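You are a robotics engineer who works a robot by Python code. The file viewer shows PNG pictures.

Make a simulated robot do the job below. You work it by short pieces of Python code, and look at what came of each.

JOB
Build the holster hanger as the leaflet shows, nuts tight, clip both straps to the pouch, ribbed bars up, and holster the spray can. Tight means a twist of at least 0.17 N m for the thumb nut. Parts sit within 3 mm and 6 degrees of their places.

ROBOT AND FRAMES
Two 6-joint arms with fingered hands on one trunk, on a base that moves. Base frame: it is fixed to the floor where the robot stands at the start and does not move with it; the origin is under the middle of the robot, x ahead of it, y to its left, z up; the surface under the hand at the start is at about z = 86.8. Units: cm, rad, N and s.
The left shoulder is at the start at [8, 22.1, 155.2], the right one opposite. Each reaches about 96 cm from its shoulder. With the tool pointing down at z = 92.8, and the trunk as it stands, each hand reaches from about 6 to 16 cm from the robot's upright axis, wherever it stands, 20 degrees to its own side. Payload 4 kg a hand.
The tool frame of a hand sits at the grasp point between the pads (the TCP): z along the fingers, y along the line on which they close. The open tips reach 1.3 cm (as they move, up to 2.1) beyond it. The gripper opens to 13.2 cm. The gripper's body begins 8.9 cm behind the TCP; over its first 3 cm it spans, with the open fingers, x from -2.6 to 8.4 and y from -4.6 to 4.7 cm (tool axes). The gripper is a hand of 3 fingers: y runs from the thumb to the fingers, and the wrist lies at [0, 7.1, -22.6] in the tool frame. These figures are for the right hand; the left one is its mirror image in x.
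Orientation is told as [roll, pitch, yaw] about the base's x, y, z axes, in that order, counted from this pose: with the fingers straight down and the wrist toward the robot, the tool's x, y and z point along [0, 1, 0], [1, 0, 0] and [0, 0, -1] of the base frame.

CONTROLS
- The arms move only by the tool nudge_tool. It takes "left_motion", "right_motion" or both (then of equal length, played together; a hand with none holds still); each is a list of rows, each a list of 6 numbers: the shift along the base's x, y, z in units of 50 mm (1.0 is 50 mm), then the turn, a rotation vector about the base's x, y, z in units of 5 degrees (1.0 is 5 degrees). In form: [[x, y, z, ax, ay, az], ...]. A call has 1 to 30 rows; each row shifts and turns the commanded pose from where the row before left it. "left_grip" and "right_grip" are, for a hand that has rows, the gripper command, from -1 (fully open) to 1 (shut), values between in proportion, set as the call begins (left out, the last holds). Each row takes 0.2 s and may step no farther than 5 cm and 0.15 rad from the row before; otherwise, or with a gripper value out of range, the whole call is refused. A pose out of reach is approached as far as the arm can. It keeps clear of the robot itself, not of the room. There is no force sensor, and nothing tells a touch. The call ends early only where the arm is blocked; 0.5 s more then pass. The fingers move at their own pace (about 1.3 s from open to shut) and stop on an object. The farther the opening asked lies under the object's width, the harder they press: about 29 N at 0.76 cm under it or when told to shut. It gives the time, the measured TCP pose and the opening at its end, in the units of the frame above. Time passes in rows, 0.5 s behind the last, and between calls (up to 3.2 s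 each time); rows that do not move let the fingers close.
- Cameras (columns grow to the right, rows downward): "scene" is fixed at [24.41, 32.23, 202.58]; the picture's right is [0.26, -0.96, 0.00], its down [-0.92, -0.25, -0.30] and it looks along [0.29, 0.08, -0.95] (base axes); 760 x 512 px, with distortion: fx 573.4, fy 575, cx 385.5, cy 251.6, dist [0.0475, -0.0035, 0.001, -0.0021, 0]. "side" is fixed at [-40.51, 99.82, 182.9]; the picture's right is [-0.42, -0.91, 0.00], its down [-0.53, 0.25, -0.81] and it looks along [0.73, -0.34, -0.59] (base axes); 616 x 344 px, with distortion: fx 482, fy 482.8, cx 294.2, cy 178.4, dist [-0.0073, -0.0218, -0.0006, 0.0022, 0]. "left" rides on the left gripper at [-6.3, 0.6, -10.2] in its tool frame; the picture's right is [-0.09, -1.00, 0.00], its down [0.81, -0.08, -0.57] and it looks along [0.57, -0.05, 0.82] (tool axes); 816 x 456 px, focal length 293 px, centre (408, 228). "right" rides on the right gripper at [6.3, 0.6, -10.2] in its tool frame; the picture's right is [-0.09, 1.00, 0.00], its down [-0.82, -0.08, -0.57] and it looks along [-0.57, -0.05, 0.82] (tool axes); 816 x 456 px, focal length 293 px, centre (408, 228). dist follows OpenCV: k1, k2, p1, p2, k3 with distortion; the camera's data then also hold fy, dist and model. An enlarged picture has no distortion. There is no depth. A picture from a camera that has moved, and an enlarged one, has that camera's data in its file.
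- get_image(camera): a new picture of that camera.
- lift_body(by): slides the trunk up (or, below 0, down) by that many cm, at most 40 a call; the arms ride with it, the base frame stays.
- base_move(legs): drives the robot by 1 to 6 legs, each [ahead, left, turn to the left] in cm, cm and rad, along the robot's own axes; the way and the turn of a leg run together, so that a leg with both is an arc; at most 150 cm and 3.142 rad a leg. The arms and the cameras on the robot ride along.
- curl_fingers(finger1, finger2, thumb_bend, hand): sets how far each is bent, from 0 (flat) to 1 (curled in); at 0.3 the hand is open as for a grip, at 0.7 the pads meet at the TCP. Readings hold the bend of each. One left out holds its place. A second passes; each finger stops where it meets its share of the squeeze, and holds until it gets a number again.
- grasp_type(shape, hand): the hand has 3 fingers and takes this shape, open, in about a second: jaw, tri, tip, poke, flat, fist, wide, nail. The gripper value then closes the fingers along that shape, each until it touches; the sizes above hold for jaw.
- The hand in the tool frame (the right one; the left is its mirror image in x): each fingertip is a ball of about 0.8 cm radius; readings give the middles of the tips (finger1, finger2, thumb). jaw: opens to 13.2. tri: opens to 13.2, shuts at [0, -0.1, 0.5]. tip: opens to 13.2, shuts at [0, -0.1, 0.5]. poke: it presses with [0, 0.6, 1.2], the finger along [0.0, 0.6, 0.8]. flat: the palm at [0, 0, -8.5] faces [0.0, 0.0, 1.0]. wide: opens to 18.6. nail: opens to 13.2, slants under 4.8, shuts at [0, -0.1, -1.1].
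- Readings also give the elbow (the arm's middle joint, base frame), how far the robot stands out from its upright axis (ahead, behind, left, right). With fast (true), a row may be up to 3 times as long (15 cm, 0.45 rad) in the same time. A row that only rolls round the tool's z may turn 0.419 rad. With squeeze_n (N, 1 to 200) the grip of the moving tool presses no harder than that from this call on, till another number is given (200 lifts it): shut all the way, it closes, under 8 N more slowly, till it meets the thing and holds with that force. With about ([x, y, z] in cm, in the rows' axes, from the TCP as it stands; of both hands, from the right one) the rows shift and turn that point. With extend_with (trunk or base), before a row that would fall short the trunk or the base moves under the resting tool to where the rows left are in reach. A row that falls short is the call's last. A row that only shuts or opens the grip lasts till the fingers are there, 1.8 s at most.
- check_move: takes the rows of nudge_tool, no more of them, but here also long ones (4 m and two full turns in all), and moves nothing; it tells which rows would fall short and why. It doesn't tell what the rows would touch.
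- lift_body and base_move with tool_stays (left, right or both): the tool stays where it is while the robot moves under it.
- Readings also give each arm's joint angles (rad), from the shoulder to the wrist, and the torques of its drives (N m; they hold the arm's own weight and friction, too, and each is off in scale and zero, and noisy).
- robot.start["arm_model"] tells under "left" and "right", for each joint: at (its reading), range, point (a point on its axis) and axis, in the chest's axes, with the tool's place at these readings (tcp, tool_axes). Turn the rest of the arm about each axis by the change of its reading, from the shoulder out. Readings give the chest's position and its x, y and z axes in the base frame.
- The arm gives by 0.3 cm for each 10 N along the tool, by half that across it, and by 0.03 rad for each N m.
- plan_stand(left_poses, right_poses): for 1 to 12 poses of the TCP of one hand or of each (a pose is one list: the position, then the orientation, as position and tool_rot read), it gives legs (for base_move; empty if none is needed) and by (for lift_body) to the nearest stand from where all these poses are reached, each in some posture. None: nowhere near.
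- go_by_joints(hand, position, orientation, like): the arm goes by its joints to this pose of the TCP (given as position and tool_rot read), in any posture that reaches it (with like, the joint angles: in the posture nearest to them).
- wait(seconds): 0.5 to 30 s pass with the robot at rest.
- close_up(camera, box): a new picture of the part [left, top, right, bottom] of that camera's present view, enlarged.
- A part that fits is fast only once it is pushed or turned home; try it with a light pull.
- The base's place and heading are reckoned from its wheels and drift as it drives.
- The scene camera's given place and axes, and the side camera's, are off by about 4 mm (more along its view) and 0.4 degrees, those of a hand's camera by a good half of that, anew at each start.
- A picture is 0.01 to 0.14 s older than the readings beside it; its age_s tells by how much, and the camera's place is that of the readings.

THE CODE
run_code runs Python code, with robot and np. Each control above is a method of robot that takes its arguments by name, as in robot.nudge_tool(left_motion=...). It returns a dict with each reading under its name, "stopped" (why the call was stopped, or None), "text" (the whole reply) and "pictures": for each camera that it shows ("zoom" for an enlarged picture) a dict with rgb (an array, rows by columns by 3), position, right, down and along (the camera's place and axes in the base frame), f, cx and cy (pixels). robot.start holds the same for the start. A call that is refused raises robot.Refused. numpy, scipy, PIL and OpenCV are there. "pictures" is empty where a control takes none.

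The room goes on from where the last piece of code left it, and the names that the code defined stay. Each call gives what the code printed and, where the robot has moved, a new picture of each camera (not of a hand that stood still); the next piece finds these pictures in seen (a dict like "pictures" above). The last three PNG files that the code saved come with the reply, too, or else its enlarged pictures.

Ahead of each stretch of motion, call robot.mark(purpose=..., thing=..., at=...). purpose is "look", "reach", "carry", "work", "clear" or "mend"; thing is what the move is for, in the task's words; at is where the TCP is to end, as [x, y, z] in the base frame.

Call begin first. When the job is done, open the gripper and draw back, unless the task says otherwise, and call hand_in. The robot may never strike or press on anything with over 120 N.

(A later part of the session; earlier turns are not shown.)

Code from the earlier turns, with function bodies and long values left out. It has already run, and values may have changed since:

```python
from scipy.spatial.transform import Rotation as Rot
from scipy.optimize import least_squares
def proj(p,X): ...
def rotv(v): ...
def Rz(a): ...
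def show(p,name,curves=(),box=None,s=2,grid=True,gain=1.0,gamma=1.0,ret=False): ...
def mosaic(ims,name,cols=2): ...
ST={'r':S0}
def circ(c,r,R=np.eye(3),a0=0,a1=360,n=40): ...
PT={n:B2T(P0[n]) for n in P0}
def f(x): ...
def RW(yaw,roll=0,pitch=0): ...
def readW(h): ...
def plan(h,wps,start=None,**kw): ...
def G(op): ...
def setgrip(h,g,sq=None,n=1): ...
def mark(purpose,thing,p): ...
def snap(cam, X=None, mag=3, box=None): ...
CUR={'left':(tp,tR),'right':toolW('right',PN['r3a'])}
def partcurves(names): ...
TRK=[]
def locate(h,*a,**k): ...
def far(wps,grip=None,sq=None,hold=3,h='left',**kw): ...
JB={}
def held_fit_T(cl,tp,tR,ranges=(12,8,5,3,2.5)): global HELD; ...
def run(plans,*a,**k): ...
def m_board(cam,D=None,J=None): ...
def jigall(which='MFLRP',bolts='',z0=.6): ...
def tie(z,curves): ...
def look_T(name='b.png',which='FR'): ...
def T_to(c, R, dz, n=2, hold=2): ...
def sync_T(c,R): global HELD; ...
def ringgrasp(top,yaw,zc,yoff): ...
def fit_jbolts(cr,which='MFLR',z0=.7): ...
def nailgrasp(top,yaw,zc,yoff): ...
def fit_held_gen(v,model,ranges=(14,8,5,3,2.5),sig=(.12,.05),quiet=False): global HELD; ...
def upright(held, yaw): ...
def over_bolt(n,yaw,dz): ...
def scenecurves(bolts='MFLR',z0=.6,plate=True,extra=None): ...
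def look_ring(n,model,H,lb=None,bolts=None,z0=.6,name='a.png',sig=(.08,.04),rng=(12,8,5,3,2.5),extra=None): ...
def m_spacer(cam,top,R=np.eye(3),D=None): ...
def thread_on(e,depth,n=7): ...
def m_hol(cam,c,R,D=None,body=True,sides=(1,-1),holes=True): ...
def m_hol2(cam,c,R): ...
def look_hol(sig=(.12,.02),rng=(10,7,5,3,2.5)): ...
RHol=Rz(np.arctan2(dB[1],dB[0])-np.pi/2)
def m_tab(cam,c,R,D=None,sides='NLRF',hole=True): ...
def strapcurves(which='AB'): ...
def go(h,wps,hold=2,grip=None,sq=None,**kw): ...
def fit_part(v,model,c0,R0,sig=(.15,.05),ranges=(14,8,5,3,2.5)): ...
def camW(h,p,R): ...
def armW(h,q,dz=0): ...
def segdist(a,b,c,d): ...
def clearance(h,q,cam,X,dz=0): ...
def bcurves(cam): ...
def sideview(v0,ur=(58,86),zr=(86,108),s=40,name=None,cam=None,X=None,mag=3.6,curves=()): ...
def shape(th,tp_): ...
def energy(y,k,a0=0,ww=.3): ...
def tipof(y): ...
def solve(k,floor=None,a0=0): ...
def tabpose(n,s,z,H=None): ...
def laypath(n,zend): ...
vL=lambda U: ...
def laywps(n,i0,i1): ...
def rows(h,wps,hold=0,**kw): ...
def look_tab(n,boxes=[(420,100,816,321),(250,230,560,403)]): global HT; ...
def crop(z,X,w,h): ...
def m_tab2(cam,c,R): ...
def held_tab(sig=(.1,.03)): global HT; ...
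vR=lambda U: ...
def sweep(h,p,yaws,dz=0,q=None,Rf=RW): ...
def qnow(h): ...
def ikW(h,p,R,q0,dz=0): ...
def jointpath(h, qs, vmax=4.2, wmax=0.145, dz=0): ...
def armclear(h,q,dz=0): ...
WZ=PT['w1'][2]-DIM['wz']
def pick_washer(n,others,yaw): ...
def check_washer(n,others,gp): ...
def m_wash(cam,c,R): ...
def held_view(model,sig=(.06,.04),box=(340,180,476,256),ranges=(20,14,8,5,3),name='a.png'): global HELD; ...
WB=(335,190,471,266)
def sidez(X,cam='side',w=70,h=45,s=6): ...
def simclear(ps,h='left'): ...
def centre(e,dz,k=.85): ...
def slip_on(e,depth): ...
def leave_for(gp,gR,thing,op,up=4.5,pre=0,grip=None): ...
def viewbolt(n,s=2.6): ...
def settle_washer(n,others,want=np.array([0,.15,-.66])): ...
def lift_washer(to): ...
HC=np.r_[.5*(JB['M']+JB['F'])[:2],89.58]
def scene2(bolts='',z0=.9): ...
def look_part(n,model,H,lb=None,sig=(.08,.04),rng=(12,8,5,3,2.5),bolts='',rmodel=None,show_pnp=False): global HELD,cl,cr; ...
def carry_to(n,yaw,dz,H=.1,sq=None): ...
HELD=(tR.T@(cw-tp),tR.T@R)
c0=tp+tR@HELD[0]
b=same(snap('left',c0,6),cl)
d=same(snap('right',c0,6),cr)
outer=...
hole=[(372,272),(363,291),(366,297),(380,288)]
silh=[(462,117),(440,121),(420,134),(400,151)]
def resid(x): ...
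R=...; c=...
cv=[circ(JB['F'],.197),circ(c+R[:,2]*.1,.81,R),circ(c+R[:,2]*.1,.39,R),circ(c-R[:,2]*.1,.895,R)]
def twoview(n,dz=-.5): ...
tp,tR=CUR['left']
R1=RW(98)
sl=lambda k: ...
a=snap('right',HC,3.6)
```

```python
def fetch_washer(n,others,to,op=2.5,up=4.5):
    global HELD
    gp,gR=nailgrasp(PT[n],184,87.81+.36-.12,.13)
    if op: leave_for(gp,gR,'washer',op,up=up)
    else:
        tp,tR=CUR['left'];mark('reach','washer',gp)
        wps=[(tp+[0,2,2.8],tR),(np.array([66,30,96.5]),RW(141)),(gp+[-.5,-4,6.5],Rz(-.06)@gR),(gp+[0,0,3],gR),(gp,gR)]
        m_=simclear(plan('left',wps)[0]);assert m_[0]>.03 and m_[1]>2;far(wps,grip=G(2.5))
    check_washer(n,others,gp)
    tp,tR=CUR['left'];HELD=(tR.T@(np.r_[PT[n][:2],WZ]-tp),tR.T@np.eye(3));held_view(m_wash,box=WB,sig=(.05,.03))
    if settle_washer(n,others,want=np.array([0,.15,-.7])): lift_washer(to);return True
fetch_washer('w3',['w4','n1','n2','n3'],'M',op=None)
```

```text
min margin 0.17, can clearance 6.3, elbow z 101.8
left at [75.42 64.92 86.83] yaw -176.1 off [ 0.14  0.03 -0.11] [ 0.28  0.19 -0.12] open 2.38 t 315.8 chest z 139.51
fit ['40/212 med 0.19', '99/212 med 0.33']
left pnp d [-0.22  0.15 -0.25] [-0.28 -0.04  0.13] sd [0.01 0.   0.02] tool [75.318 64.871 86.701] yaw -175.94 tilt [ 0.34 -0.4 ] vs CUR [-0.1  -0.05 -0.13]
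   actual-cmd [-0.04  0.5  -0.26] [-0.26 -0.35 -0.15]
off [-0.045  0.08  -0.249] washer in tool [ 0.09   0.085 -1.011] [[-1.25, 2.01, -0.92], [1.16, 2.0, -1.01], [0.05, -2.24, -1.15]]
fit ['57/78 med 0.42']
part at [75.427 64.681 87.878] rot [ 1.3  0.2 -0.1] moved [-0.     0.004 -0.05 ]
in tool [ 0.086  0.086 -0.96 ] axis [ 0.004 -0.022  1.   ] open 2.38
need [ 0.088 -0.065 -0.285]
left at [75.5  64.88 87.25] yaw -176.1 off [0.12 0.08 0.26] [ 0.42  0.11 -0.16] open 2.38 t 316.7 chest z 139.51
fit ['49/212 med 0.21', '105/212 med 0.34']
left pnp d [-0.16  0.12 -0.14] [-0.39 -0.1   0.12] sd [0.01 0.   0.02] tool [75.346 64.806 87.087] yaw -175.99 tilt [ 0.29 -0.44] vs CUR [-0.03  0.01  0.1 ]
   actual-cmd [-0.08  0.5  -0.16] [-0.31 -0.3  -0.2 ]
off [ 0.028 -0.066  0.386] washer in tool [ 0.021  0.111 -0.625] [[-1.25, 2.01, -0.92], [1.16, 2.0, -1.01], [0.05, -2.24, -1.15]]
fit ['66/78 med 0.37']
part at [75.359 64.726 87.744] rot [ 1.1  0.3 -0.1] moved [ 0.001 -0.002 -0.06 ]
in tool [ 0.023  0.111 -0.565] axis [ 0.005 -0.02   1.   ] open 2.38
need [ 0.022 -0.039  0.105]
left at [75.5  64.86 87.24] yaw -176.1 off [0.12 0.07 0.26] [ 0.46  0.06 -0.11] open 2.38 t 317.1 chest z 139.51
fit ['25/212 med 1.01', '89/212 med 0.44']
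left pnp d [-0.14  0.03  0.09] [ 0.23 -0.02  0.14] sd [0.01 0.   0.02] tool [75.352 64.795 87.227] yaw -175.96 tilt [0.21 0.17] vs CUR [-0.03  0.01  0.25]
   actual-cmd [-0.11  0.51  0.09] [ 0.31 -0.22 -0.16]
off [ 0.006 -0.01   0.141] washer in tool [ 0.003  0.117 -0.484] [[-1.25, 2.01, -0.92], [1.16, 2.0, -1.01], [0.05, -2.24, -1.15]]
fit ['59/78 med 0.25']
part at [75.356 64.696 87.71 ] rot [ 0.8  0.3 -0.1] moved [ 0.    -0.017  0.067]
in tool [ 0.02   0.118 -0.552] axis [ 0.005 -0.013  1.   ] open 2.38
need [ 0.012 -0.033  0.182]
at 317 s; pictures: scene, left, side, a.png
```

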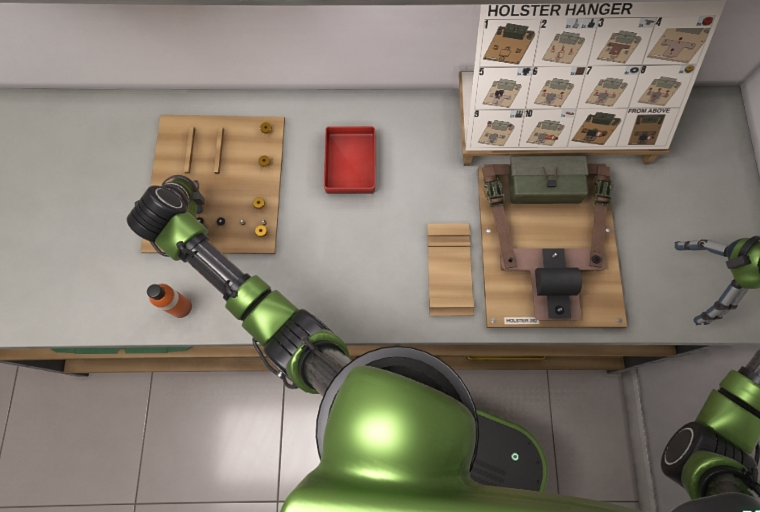

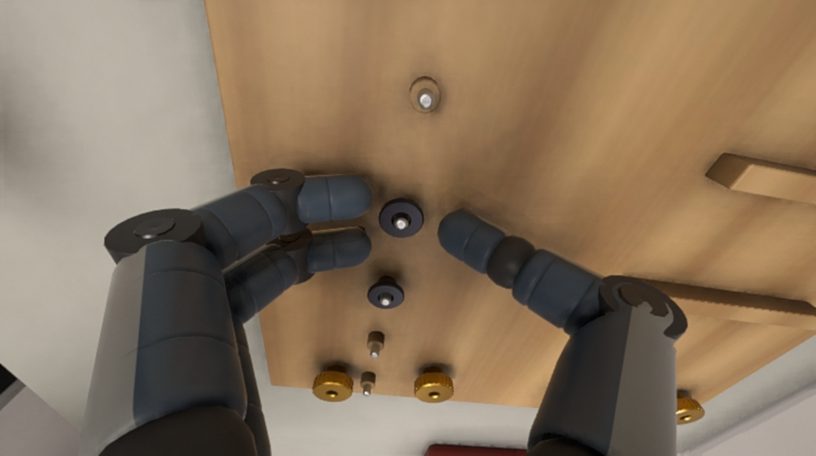

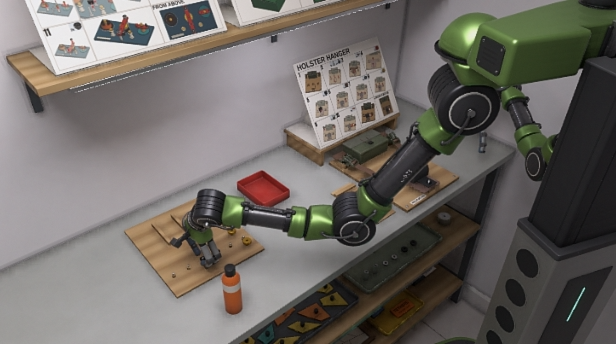

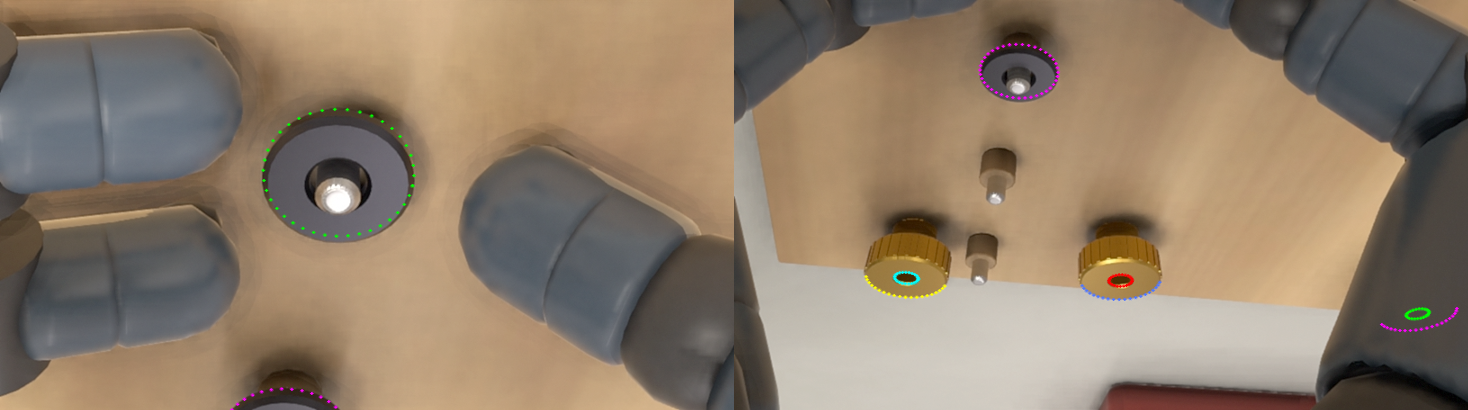

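```python
def check_washer(n,others,gp):
    ws=[k for k in [n]+others if k[0]=='w'];ns=[k for k in others if k[0]=='n']
    cv=lambda cam:[c for k in ws for c in m_wash(cam,np.r_[PT[k][:2],WZ],np.eye(3))]+partcurves(ns)(cam)+[circ(PT[k],.2,n=12) for k in()]
    cl=locate('left',[(300,165,520,288),(250,265,600,456)],cv,mask=False,ranges=(12,8,5,3,2.5),name='a.png')[0]
    tp,tR=CUR['left'];print('off',tp-gp,'washer in tool',tR.T@(np.r_[PT[n][:2],WZ]-tp));return tp-gp
tp,tR=CUR['left'];rows('left',[(tp+[0,0,-.13],tR)],hold=1)
check_washer('w3',['w4','n1','n2'],tp)
tp,tR=CUR['left'];HELD=(tR.T@(np.r_[PT['w3'][:2],WZ]-tp),tR.T@np.eye(3));held_view(m_wash,box=WB,sig=(.05,.03))
if -.85<HELD[0][2]<-.6: lift_washer('M')
```

```text
left at [75.5  64.71 87.2 ] yaw -176.1 off [ 0.15 -0.09  0.1 ] [-0.16 -0.02 -0.14] open 2.38 t 317.7 chest z 139.51
fit ['26/244 med 1.11', '58/244 med 1.13']
left pnp d [ 0.12 -0.25 -0.23] [ 0.16  0.24 -0.52] sd [0.01 0.01 0.03] tool [75.652 64.354 86.891] yaw -176.60 tilt [-0.04 -0.04] vs CUR [ 0.3  -0.44 -0.21]
   actual-cmd [ 0.19  0.07 -0.12] [ 0.09  0.03 -0.81]
off [ 0.3   -0.442 -0.336] washer in tool [-0.452  0.393 -0.82 ]
fit ['21/78 med 0.75']
part at [75.152 65.021 87.923] rot [ 2.5 -0.6  0.5] moved [-0.054  0.012 -0.04 ]
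in tool [-0.468  0.446 -0.78 ] axis [-0.011 -0.044  0.999] open 2.38
left open 0.5 [[-1.2, 1.12, -1.08], [1.08, 0.92, -1.16], [0.01, -0.94, -1.21]] [0.73, 0.74, 0.56]
left at [75.6  64.74 88.97] yaw -176.1 off [-0.05  0.38  0.18] [ 0.06 -0.27  0.5 ] open 0.45 t 321.3 chest z 139.51
[[-1.22, 1.07, -1.01], [1.21, 0.85, -1.09], [0.01, -0.94, -1.21]]
fit ['20/78 med 1.23']
part at [75.626 64.589 89.591] rot [1.7 4.1 0.8] moved [-0.009  0.033 -0.004]
in tool [-0.003  0.057 -0.446] axis [ 0.072 -0.029  0.997] open 0.45
at 321 s; pictures: scene, left, side, a.png
```

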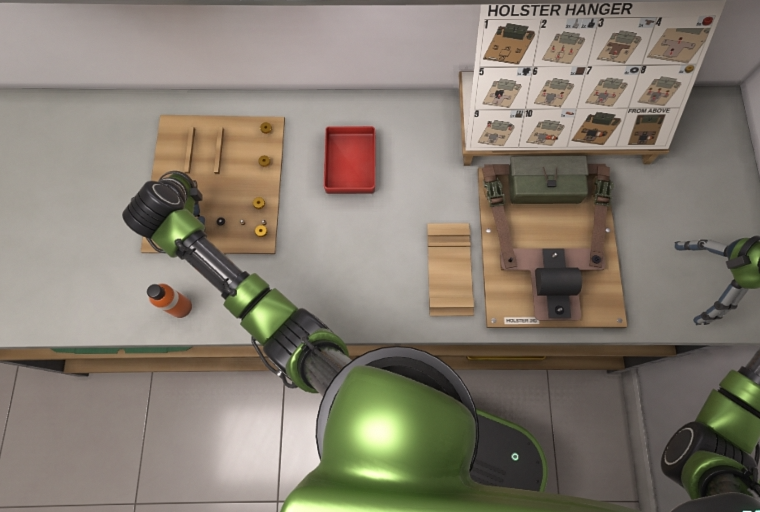

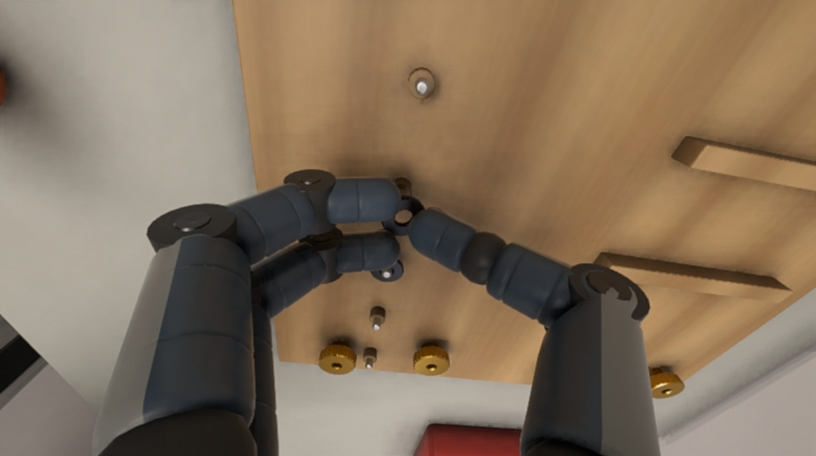

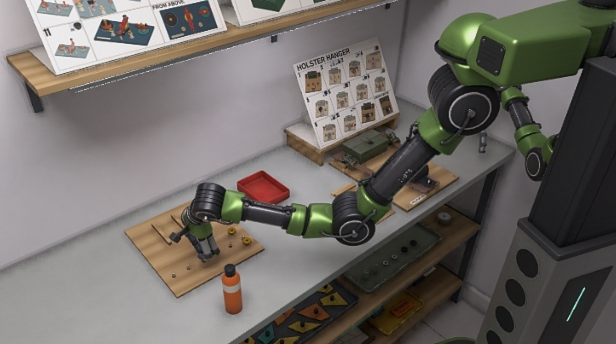

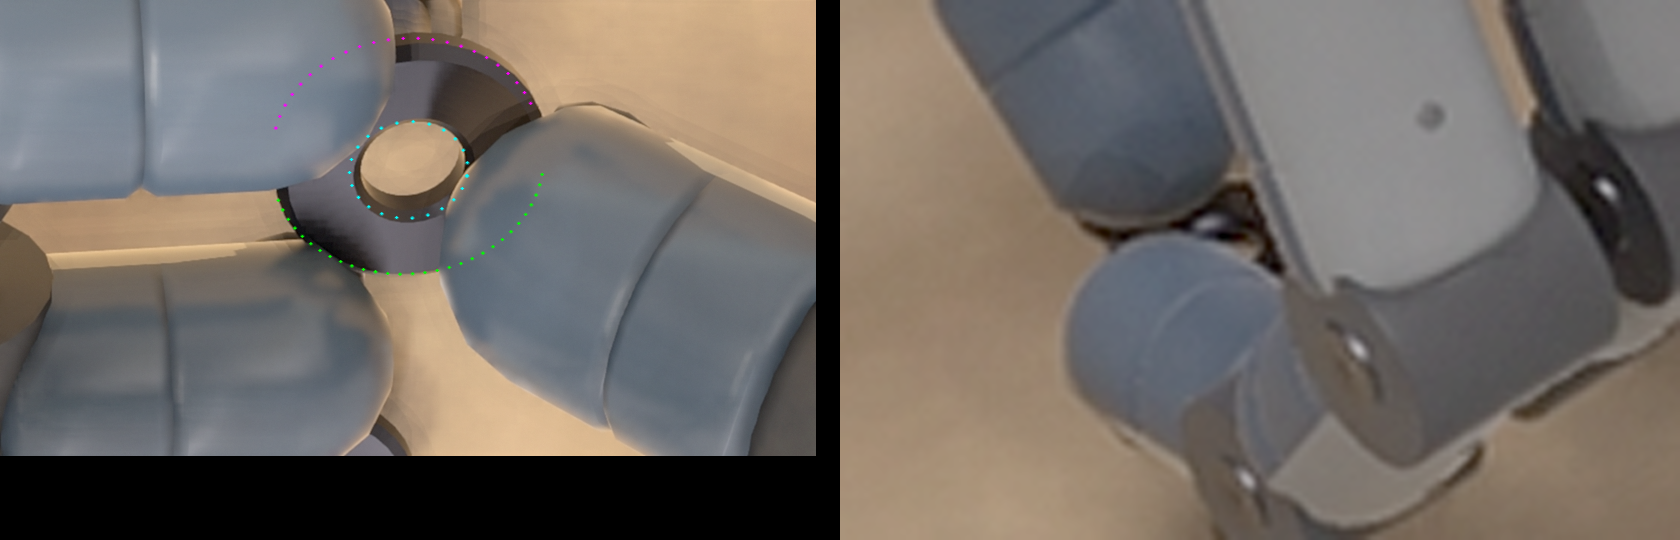

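```python
TRK.pop();CUR['left']=readW('left');HELD=(np.array([0,.05,-.45]),HELD[1])
carry_to('M',82,.4,sq=3)
e,R=look_part('M',m_wash,.13)
```

```text
min margin 0.18, can clearance 7.4, elbow z 102.0
left at [66.26 -8.8  90.98] yaw 82.0 off [-0.37  0.22 -0.02] [ 0.24 -0.02  0.13] open 0.32 t 327.0 chest z 139.39
fit ['66/404 med 0.39', '73/404 med 0.65', '31/404 med 0.57']
left pnp d [ 0.23  0.18 -0.11] [-0.26  0.3   0.38] sd [0.01 0.01 0.01] tool [66.442 -8.861 90.953] yaw 82.19 tilt [-0.52 -0.29] vs CUR [ 0.19 -0.06 -0.03]
   actual-cmd [-0.04  0.62  0.01] [-0.26  0.34  0.06]
fit ['245/404 med 0.34']
right pnp d [ 0.17 -0.15  0.01] [-0.01 -0.1   0.23] sd [0.02 0.01 0.01] tool [ 60.419 -34.616  92.661] yaw -172.35 tilt [-3.46 23.71] vs CUR [-0.03  0.01 -0.01]
fit ['33/78 med 0.78']
part at [66.489 -8.807 91.36 ] rot [   5.1    3.  -100.8] moved [ 0.036  0.001 -0.043]
>>> bottom - tip [-0.147  0.308  0.418] in tool [-0.036  0.057 -0.407] axis [-0.031 -0.085  0.996] open 0.32
at 327 s; pictures: scene, left, side, b.png, a.png
```

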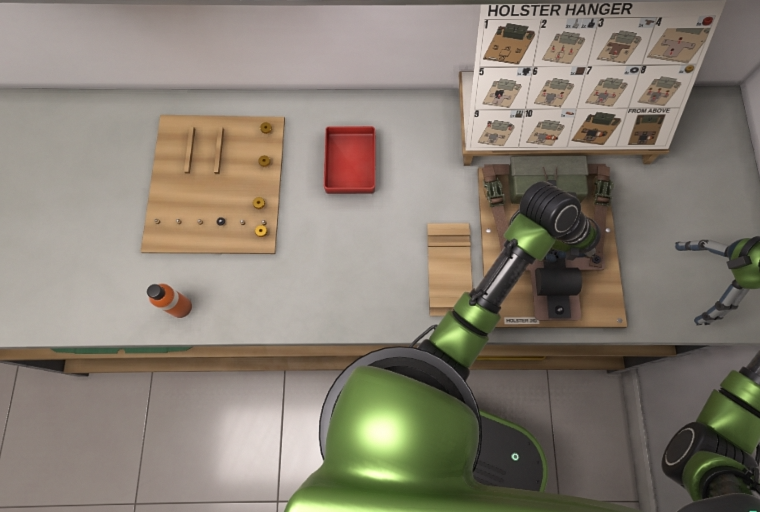

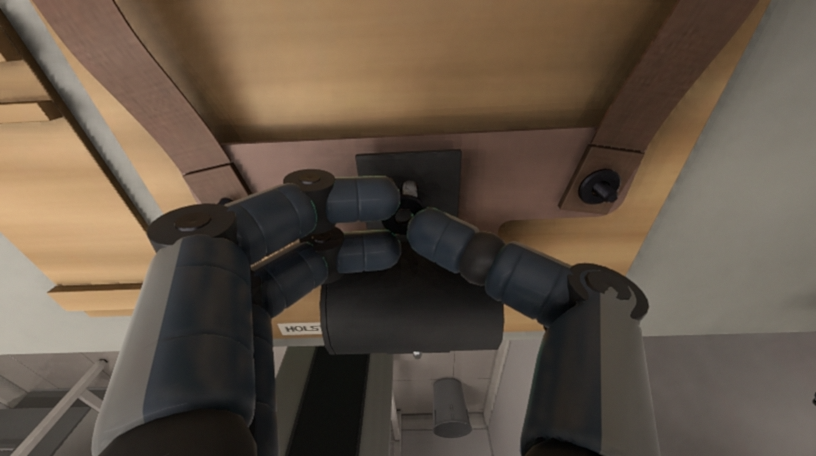

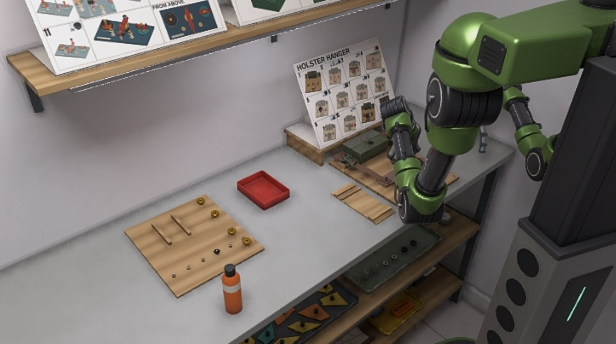

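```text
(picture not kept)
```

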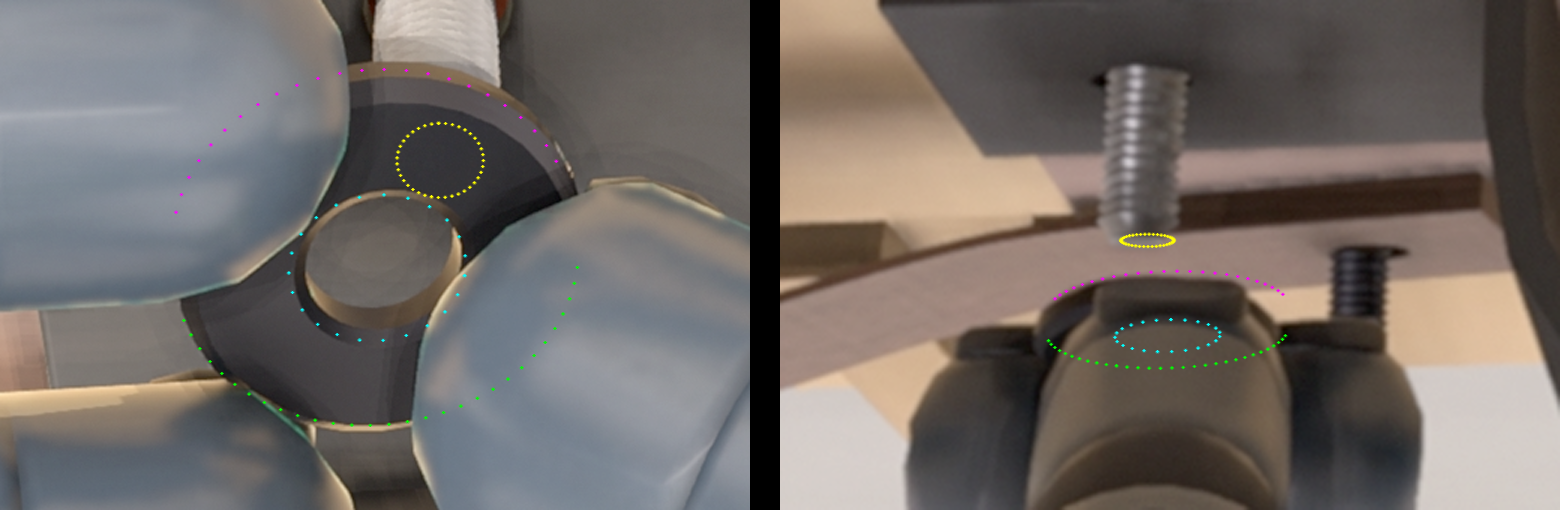

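```python
centre(np.array([-.15,.3,.48]),.17,k=.95)
e,R=look_part('M',m_wash,.13,sig=(.05,.03))
```

```text
left at [66.71 -9.26 90.89] yaw 82.0 off [ 0.12 -0.12  0.25] [ 0.24 -0.45 -0.23] open 0.32 t 327.7 chest z 139.39
fit ['67/404 med 0.34', '71/404 med 0.32', '34/404 med 0.88']
left pnp d [ 0.15  0.23 -0.15] [-0.2   0.02  0.48] sd [0.01 0.01 0.01] tool [66.724 -9.225 90.73 ] yaw 82.26 tilt [-0.2  -0.27] vs CUR [ 0.14 -0.08  0.09]
   actual-cmd [0.1  0.54 0.1 ] [-0.24  0.02  0.13]
fit ['242/404 med 0.38']
right pnp d [ 0.18 -0.15  0.02] [-0.02 -0.1   0.25] sd [0.02 0.01 0.01] tool [ 60.435 -34.624  92.661] yaw -172.33 tilt [-3.48 23.7 ] vs CUR [ 0.02 -0.01 -0.  ]
fit ['32/78 med 0.81']
part at [66.785 -9.165 91.127] rot [   4.2    5.  -100.6] moved [ 0.015  0.007 -0.01 ]
>>> bottom - tip [ 0.145 -0.048  0.185] in tool [-0.051  0.065 -0.398] axis [-0.    -0.099  0.995] open 0.32
at 328 s; pictures: scene, left, side, b.png, a.png
```

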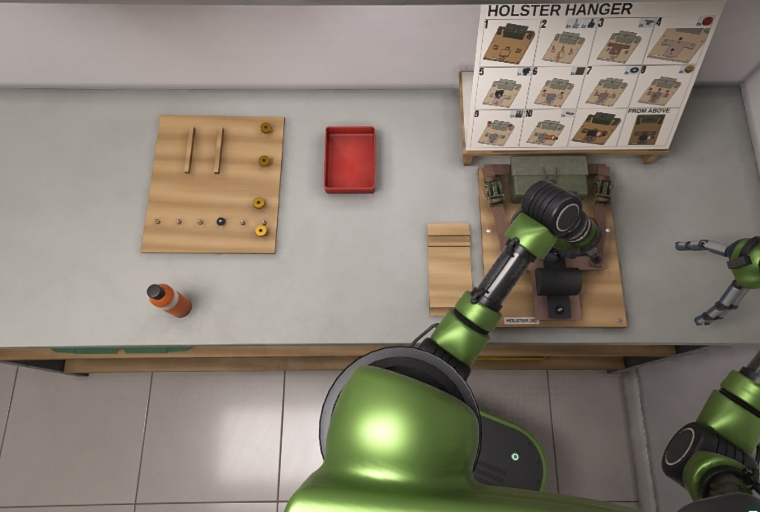

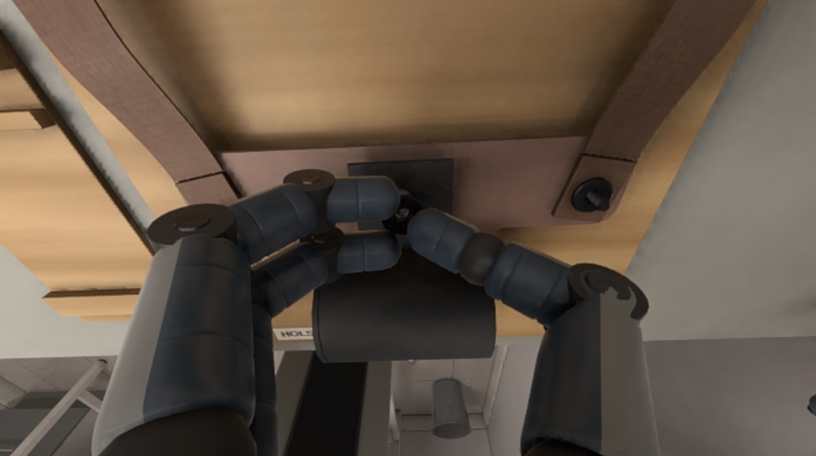

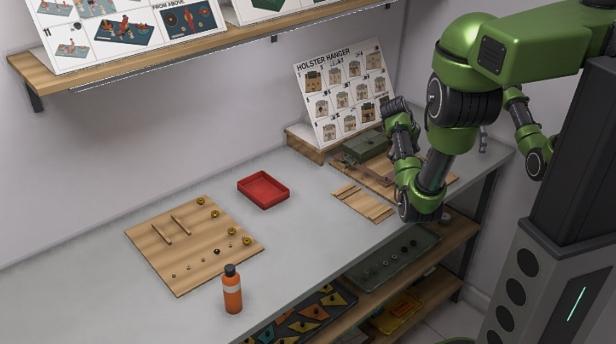

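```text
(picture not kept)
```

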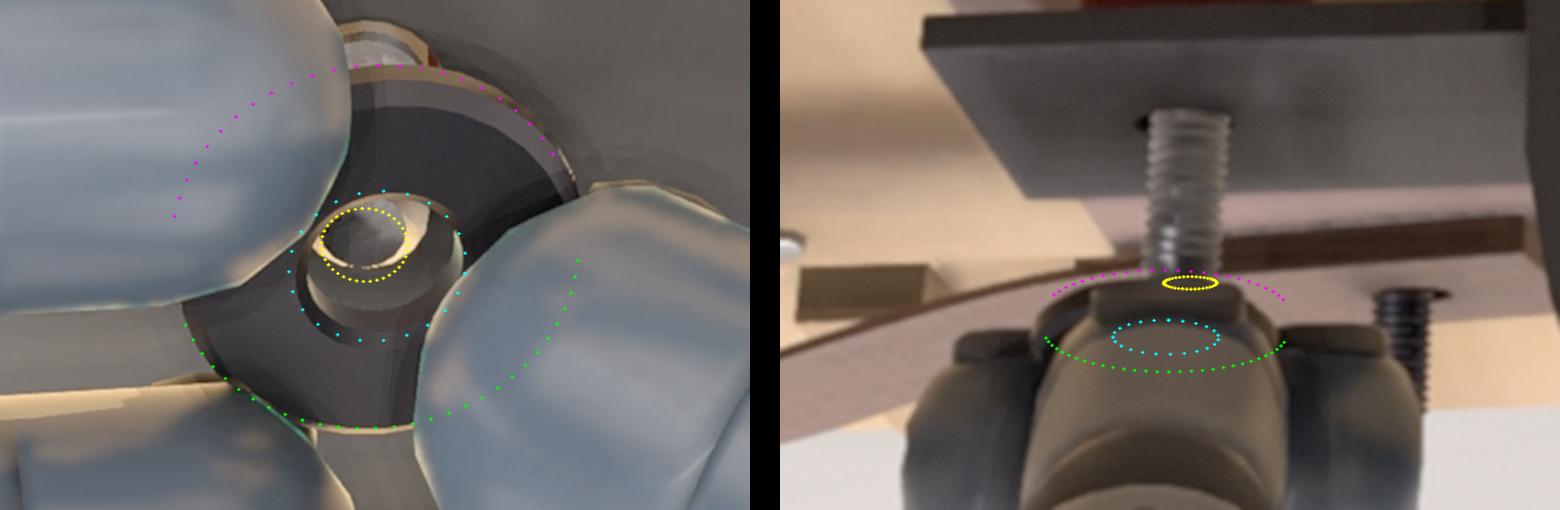

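```python
tp,tR=CUR['left'];rows('left',[(tp+[-.06,.02,-.1],tR),(tp+[-.07,.03,-.25],tR)],hold=1)
e,R=look_part('M',m_wash,.13,sig=(.05,.03))
```

```text
left at [66.67 -9.19 90.5 ] yaw 82.0 off [0.01 0.01 0.02] [ 0.22 -0.14 -0.3 ] open 0.32 t 328.7 chest z 139.39
fit ['62/404 med 0.40', '73/404 med 0.39', '22/404 med 1.10']
left pnp d [ 0.17  0.31 -0.15] [-0.2   0.05  0.47] sd [0.01 0.01 0.01] tool [66.74  -9.177 90.433] yaw 82.26 tilt [-0.3  -0.29] vs CUR [ 0.09  0.02 -0.05]
   actual-cmd [0.19 0.55 0.05] [-0.27  0.12  0.13]
fit ['239/404 med 0.35']
right pnp d [ 0.16 -0.14  0.01] [-0.01 -0.11  0.23] sd [0.02 0.01 0.01] tool [ 60.419 -34.614  92.66 ] yaw -172.35 tilt [-3.46 23.71] vs CUR [-0.02  0.01 -0.  ]
fit ['34/78 med 0.70']
part at [66.806 -9.117 90.835] rot [   3.6    4.9 -100.5] moved [0.006 0.001 0.005]
>>> bottom - tip [ 0.166 -0.001 -0.107] in tool [-0.056  0.067 -0.403] axis [ 0.006 -0.092  0.996] open 0.32
at 329 s; pictures: scene, side, b.png, a.png
```

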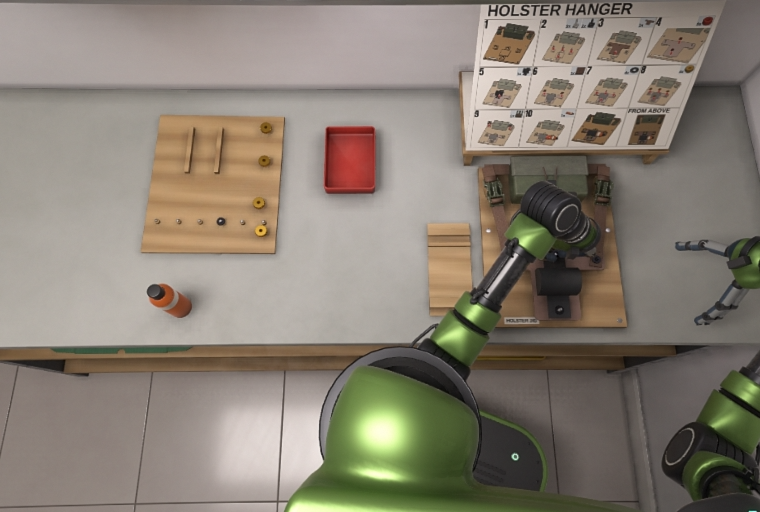

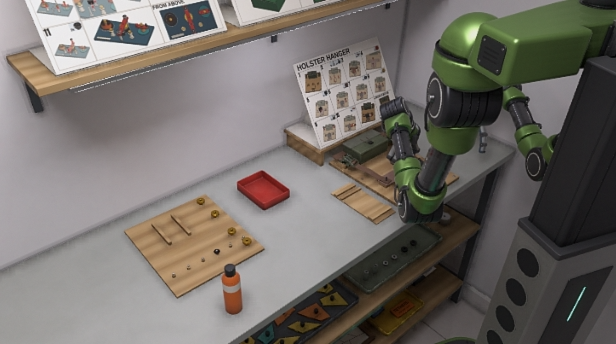

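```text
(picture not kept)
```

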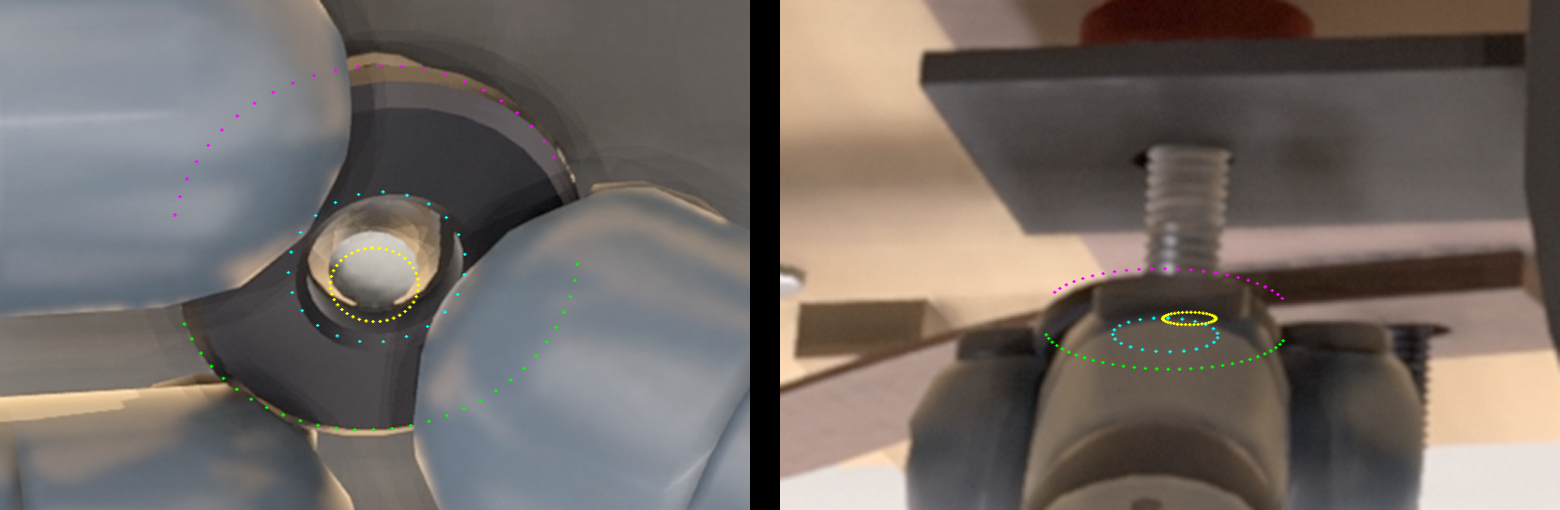

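```python
tp,tR=CUR['left'];rows('left',[(tp+[-.09,0,-.03],tR),(tp+[-.11,0,-.18],tR),(tp+[-.11,0,-.38],tR)],hold=1)
e,R=look_part('M',m_wash,.13,sig=(.05,.03))
```

```text
left at [66.42 -9.16 90.16] yaw 82.0 off [-0.21  0.02  0.11] [ 0.24 -0.23 -0.3 ] open 0.31 t 329.7 chest z 139.39
fit ['54/404 med 0.44', '46/404 med 0.67', '15/404 med 1.33']
left pnp d [-0.03  0.11 -0.06] [-0.26 -0.03  0.07] sd [0.01 0.01 0.01] tool [66.354 -9.209 90.081] yaw 81.89 tilt [-0.18 -0.2 ] vs CUR [-0.28 -0.03  0.03]
   actual-cmd [-0.09  0.52  0.08] [-0.17 -0.   -0.24]
fit ['245/404 med 0.37']
right pnp d [ 0.16 -0.14  0.01] [-0.01 -0.11  0.22] sd [0.02 0.01 0.01] tool [ 60.414 -34.601  92.661] yaw -172.36 tilt [-3.46 23.7 ] vs CUR [-0.01  0.01  0.  ]
fit ['28/78 med 0.90']
part at [66.437 -9.149 90.497] rot [   3.8    5.8 -100.8] moved [0.017 0.001 0.014]
>>> bottom - tip [-0.205 -0.031 -0.444] in tool [-0.073  0.07  -0.417] axis [ 0.011 -0.105  0.994] open 0.31
at 330 s; pictures: scene, left, side, b.png, a.png
```

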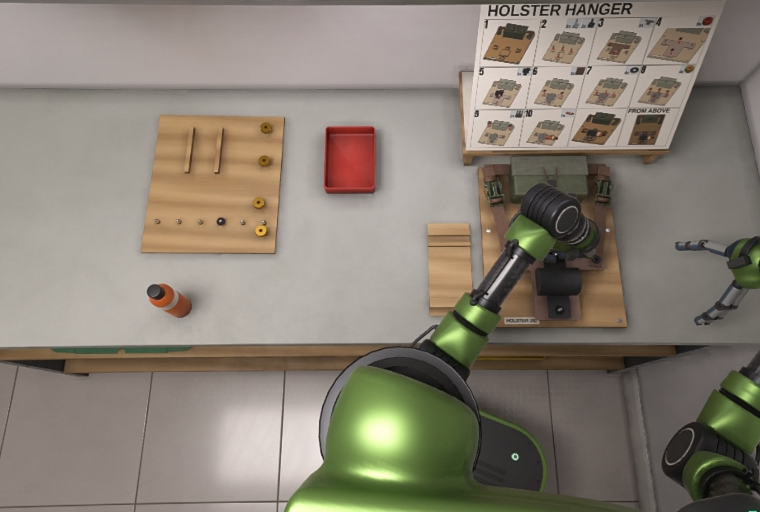

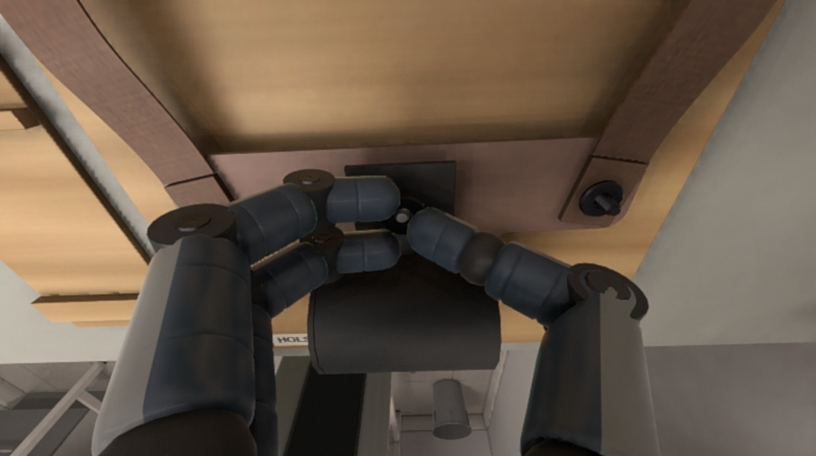

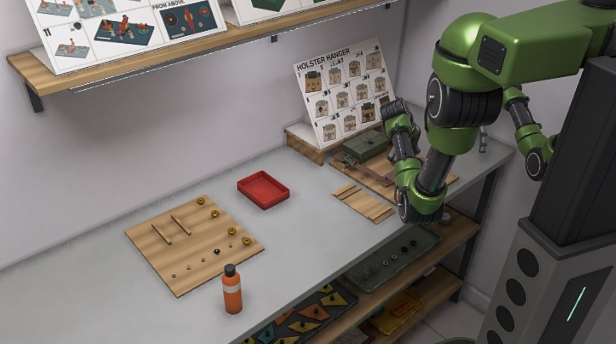

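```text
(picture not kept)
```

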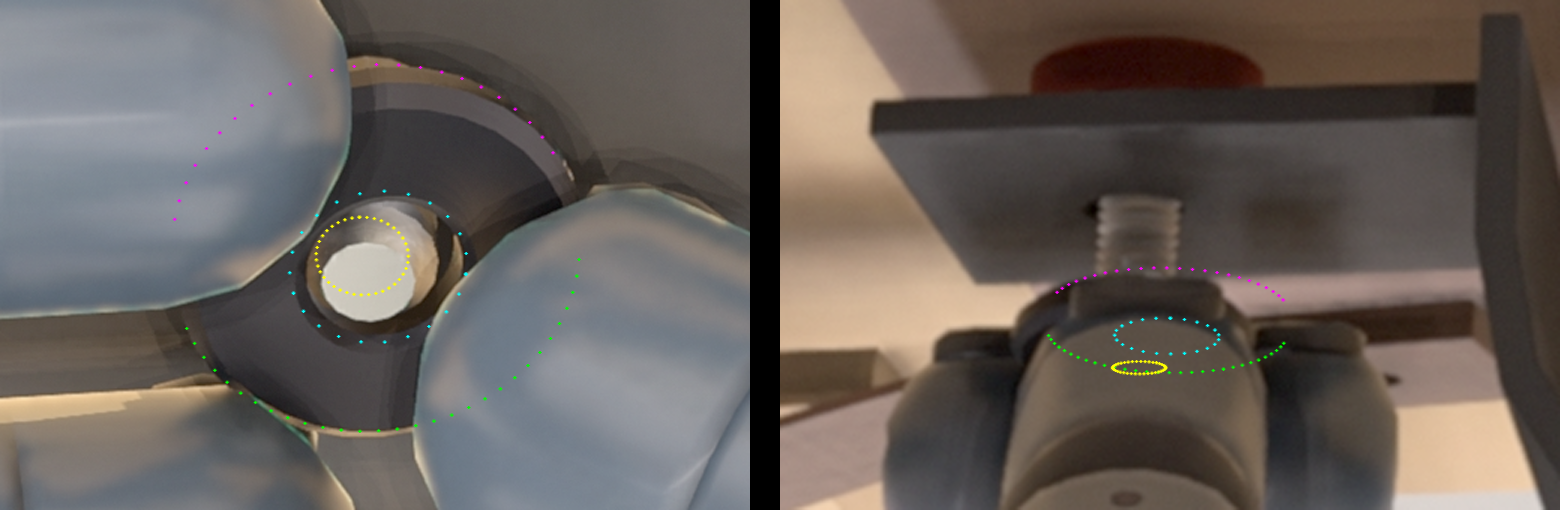

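```python
TRK.pop();CUR['left']=readW('left')
def check_washer(n,others,gp):
    cl=locate('left',[(300,165,520,288),(250,265,600,456)],partcurves([n]+others),mask=True,ranges=(14,9,5,3,2.5),name='a.png')[0]
    tp,tR=CUR['left'];print('off',tp-gp,'washer in tool',tR.T@(np.r_[PT[n][:2],WZ]-tp));return tp-gp
gp,gR=nailgrasp(PT['w4'],178,87.81+.36+.05,.13)
leave_for(gp,gR,'washer',2.5)
check_washer('w4',['n1','n2','n3'],gp)
tp,tR=CUR['left'];HELD=(tR.T@(np.r_[PT['w4'][:2],WZ]-tp),tR.T@np.eye(3));ims=held_view(m_wash,box=WB,sig=(.12,.02))
mosaic(ims+[viewbolt('M')],'d.png')
```

```text
left open 2.4 [[-1.15, 1.95, -0.95], [1.23, 2.14, -1.1], [0.01, -2.18, -1.2]] [0.68, 0.68, 0.48]
min margin 0.18, can clearance 8.3, elbow z 102.0
left at [75.05 60.36 87.44] yaw 177.9 off [-0.22 -0.07  0.04] [ 0.26  0.07 -0.08] open 2.42 t 336.7 chest z 139.5
fit ['17/172 med 1.16', '66/172 med 0.36']
left pnp d [-0.12  0.22 -0.07] [-0.09 -0.08  0.05] sd [0.01 0.01 0.02] tool [74.916 60.357 87.311] yaw 177.96 tilt [-0.15  0.03] vs CUR [-0.14 -0.01 -0.13]
   actual-cmd [-0.37  0.49  0.07] [ 0.06  0.06 -0.24]
off [-0.376  0.085  0.191] washer in tool [ 0.072 -0.248 -0.401]
fit ['65/78 med 0.23']
part at [75.277 60.065 87.757] rot [ 0.9  0.2 -0. ] moved [ 0.015 -0.006 -0.019]
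in tool [ 0.077 -0.263 -0.383] axis [ 0.004 -0.017  1.   ] open 2.42
at 337 s; pictures: scene, left, side, a.png, d.png
```

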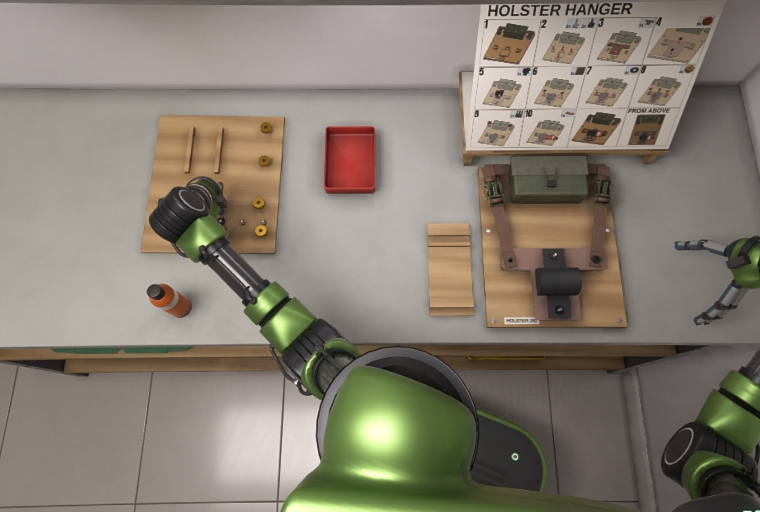

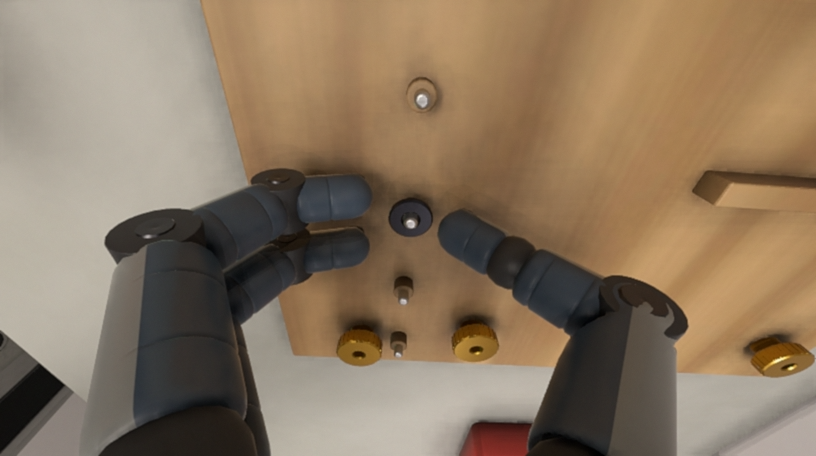

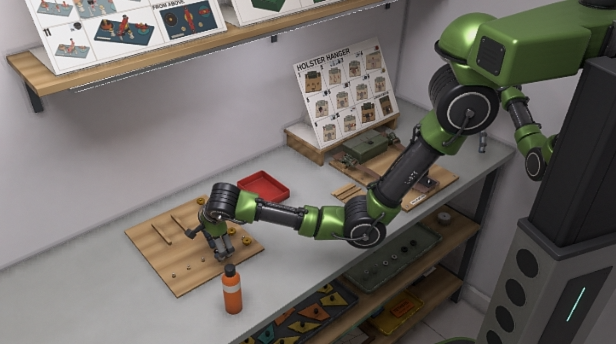

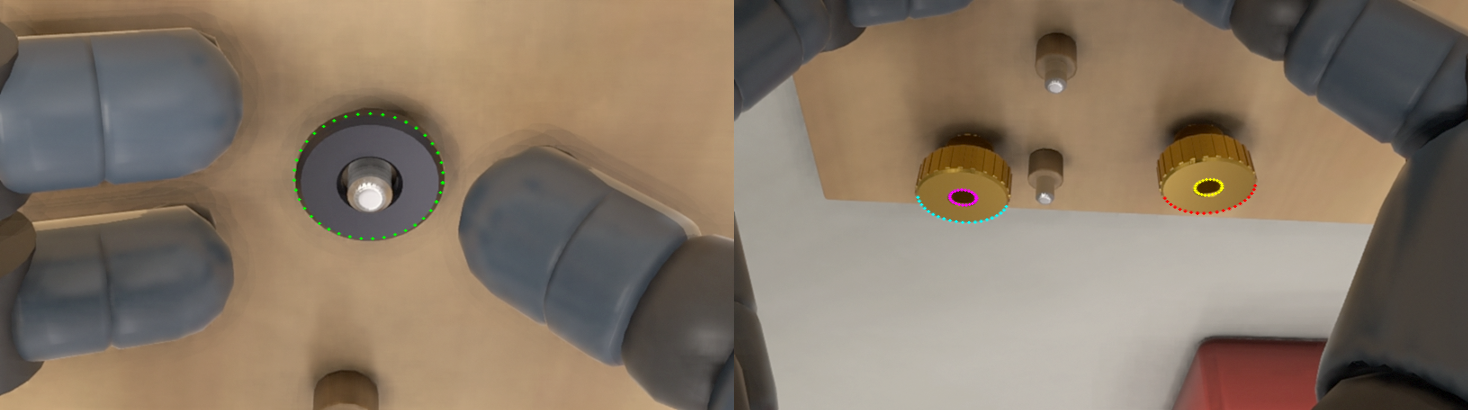

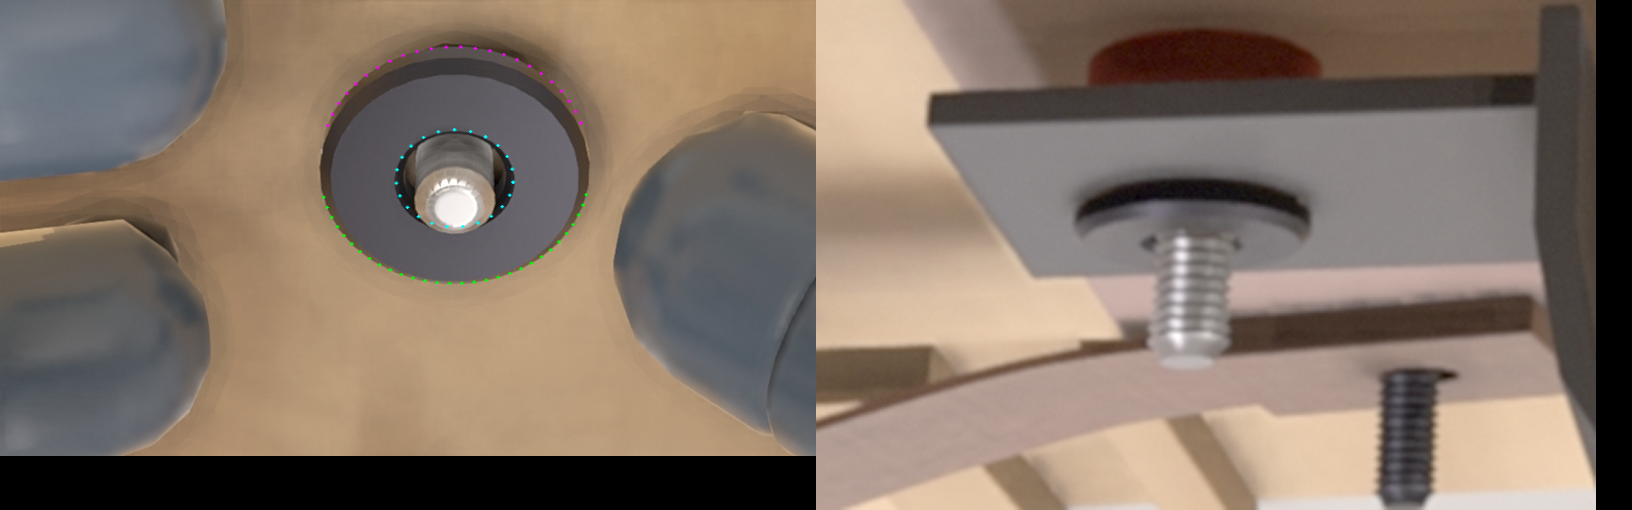

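```python
tp,tR=CUR['left'];d=HELD[0]-[0,.15,-.72]
rows('left',[(tp+tR@(d*[.5,.5,.5]),tR),(tp+tR@(d*[.8,.7,1]),tR)],hold=1)
check_washer('w4',['n1','n2','n3'],tp)
tp,tR=CUR['left'];HELD=(tR.T@(np.r_[PT['w4'][:2],WZ]-tp),tR.T@np.eye(3));held_view(m_wash,box=WB,sig=(.12,.02))
if -.86<HELD[0][2]<-.6 and abs(HELD[0][0])<.12 and abs(HELD[0][1]-.15)<.16: lift_washer('L')
```

```text
left at [75.59 60.23 86.91] yaw 177.9 off [ 0.39 -0.05 -0.06] [ 0.32  0.01 -0.07] open 2.42 t 337.5 chest z 139.5
fit ['40/172 med 0.28', '64/172 med 0.36']
left pnp d [-0.21  0.21 -0.22] [-0.26 -0.15  0.14] sd [0.01 0.   0.02] tool [75.374 60.272 86.911] yaw 178.05 tilt [-0.11 -0.16] vs CUR [ 0.17 -0.01 -0.06]
   actual-cmd [-0.2   0.48  0.01] [-0.14  0.02 -0.15]
off [ 0.457 -0.085 -0.4  ] washer in tool [ 0.005  0.213 -0.8  ]
fit ['62/78 med 0.37']
part at [75.331 60.001 87.743] rot [ 4.2  0.2 -0.1] moved [-0.001 -0.113 -0.156]
in tool [ 0.119  0.209 -0.645] axis [ 0.003 -0.073  0.997] open 2.42
left open 0.56 [[-1.2, 1.0, -1.16], [1.17, 1.13, -1.13], [-0.03, -1.0, -1.48]] [0.74, 0.73, 0.56]
left at [75.58 60.17 88.87] yaw 178.1 off [ 0.21 -0.1   0.06] [ 0.45 -0.01  0.01] open 0.52 t 341.2 chest z 139.5
[[-1.2, 1.0, -1.16], [1.17, 1.13, -1.13], [-0.01, -1.01, -1.28]]
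fit ['20/78 med 0.74']
part at [75.466 59.96  89.551] rot [ 6.4  1.1 -0.1] moved [-0.1   -0.034 -0.002]
in tool [ 0.067  0.149 -0.448] axis [ 0.019 -0.112  0.994] open 0.52
at 341 s; pictures: scene, left, side, a.png
```

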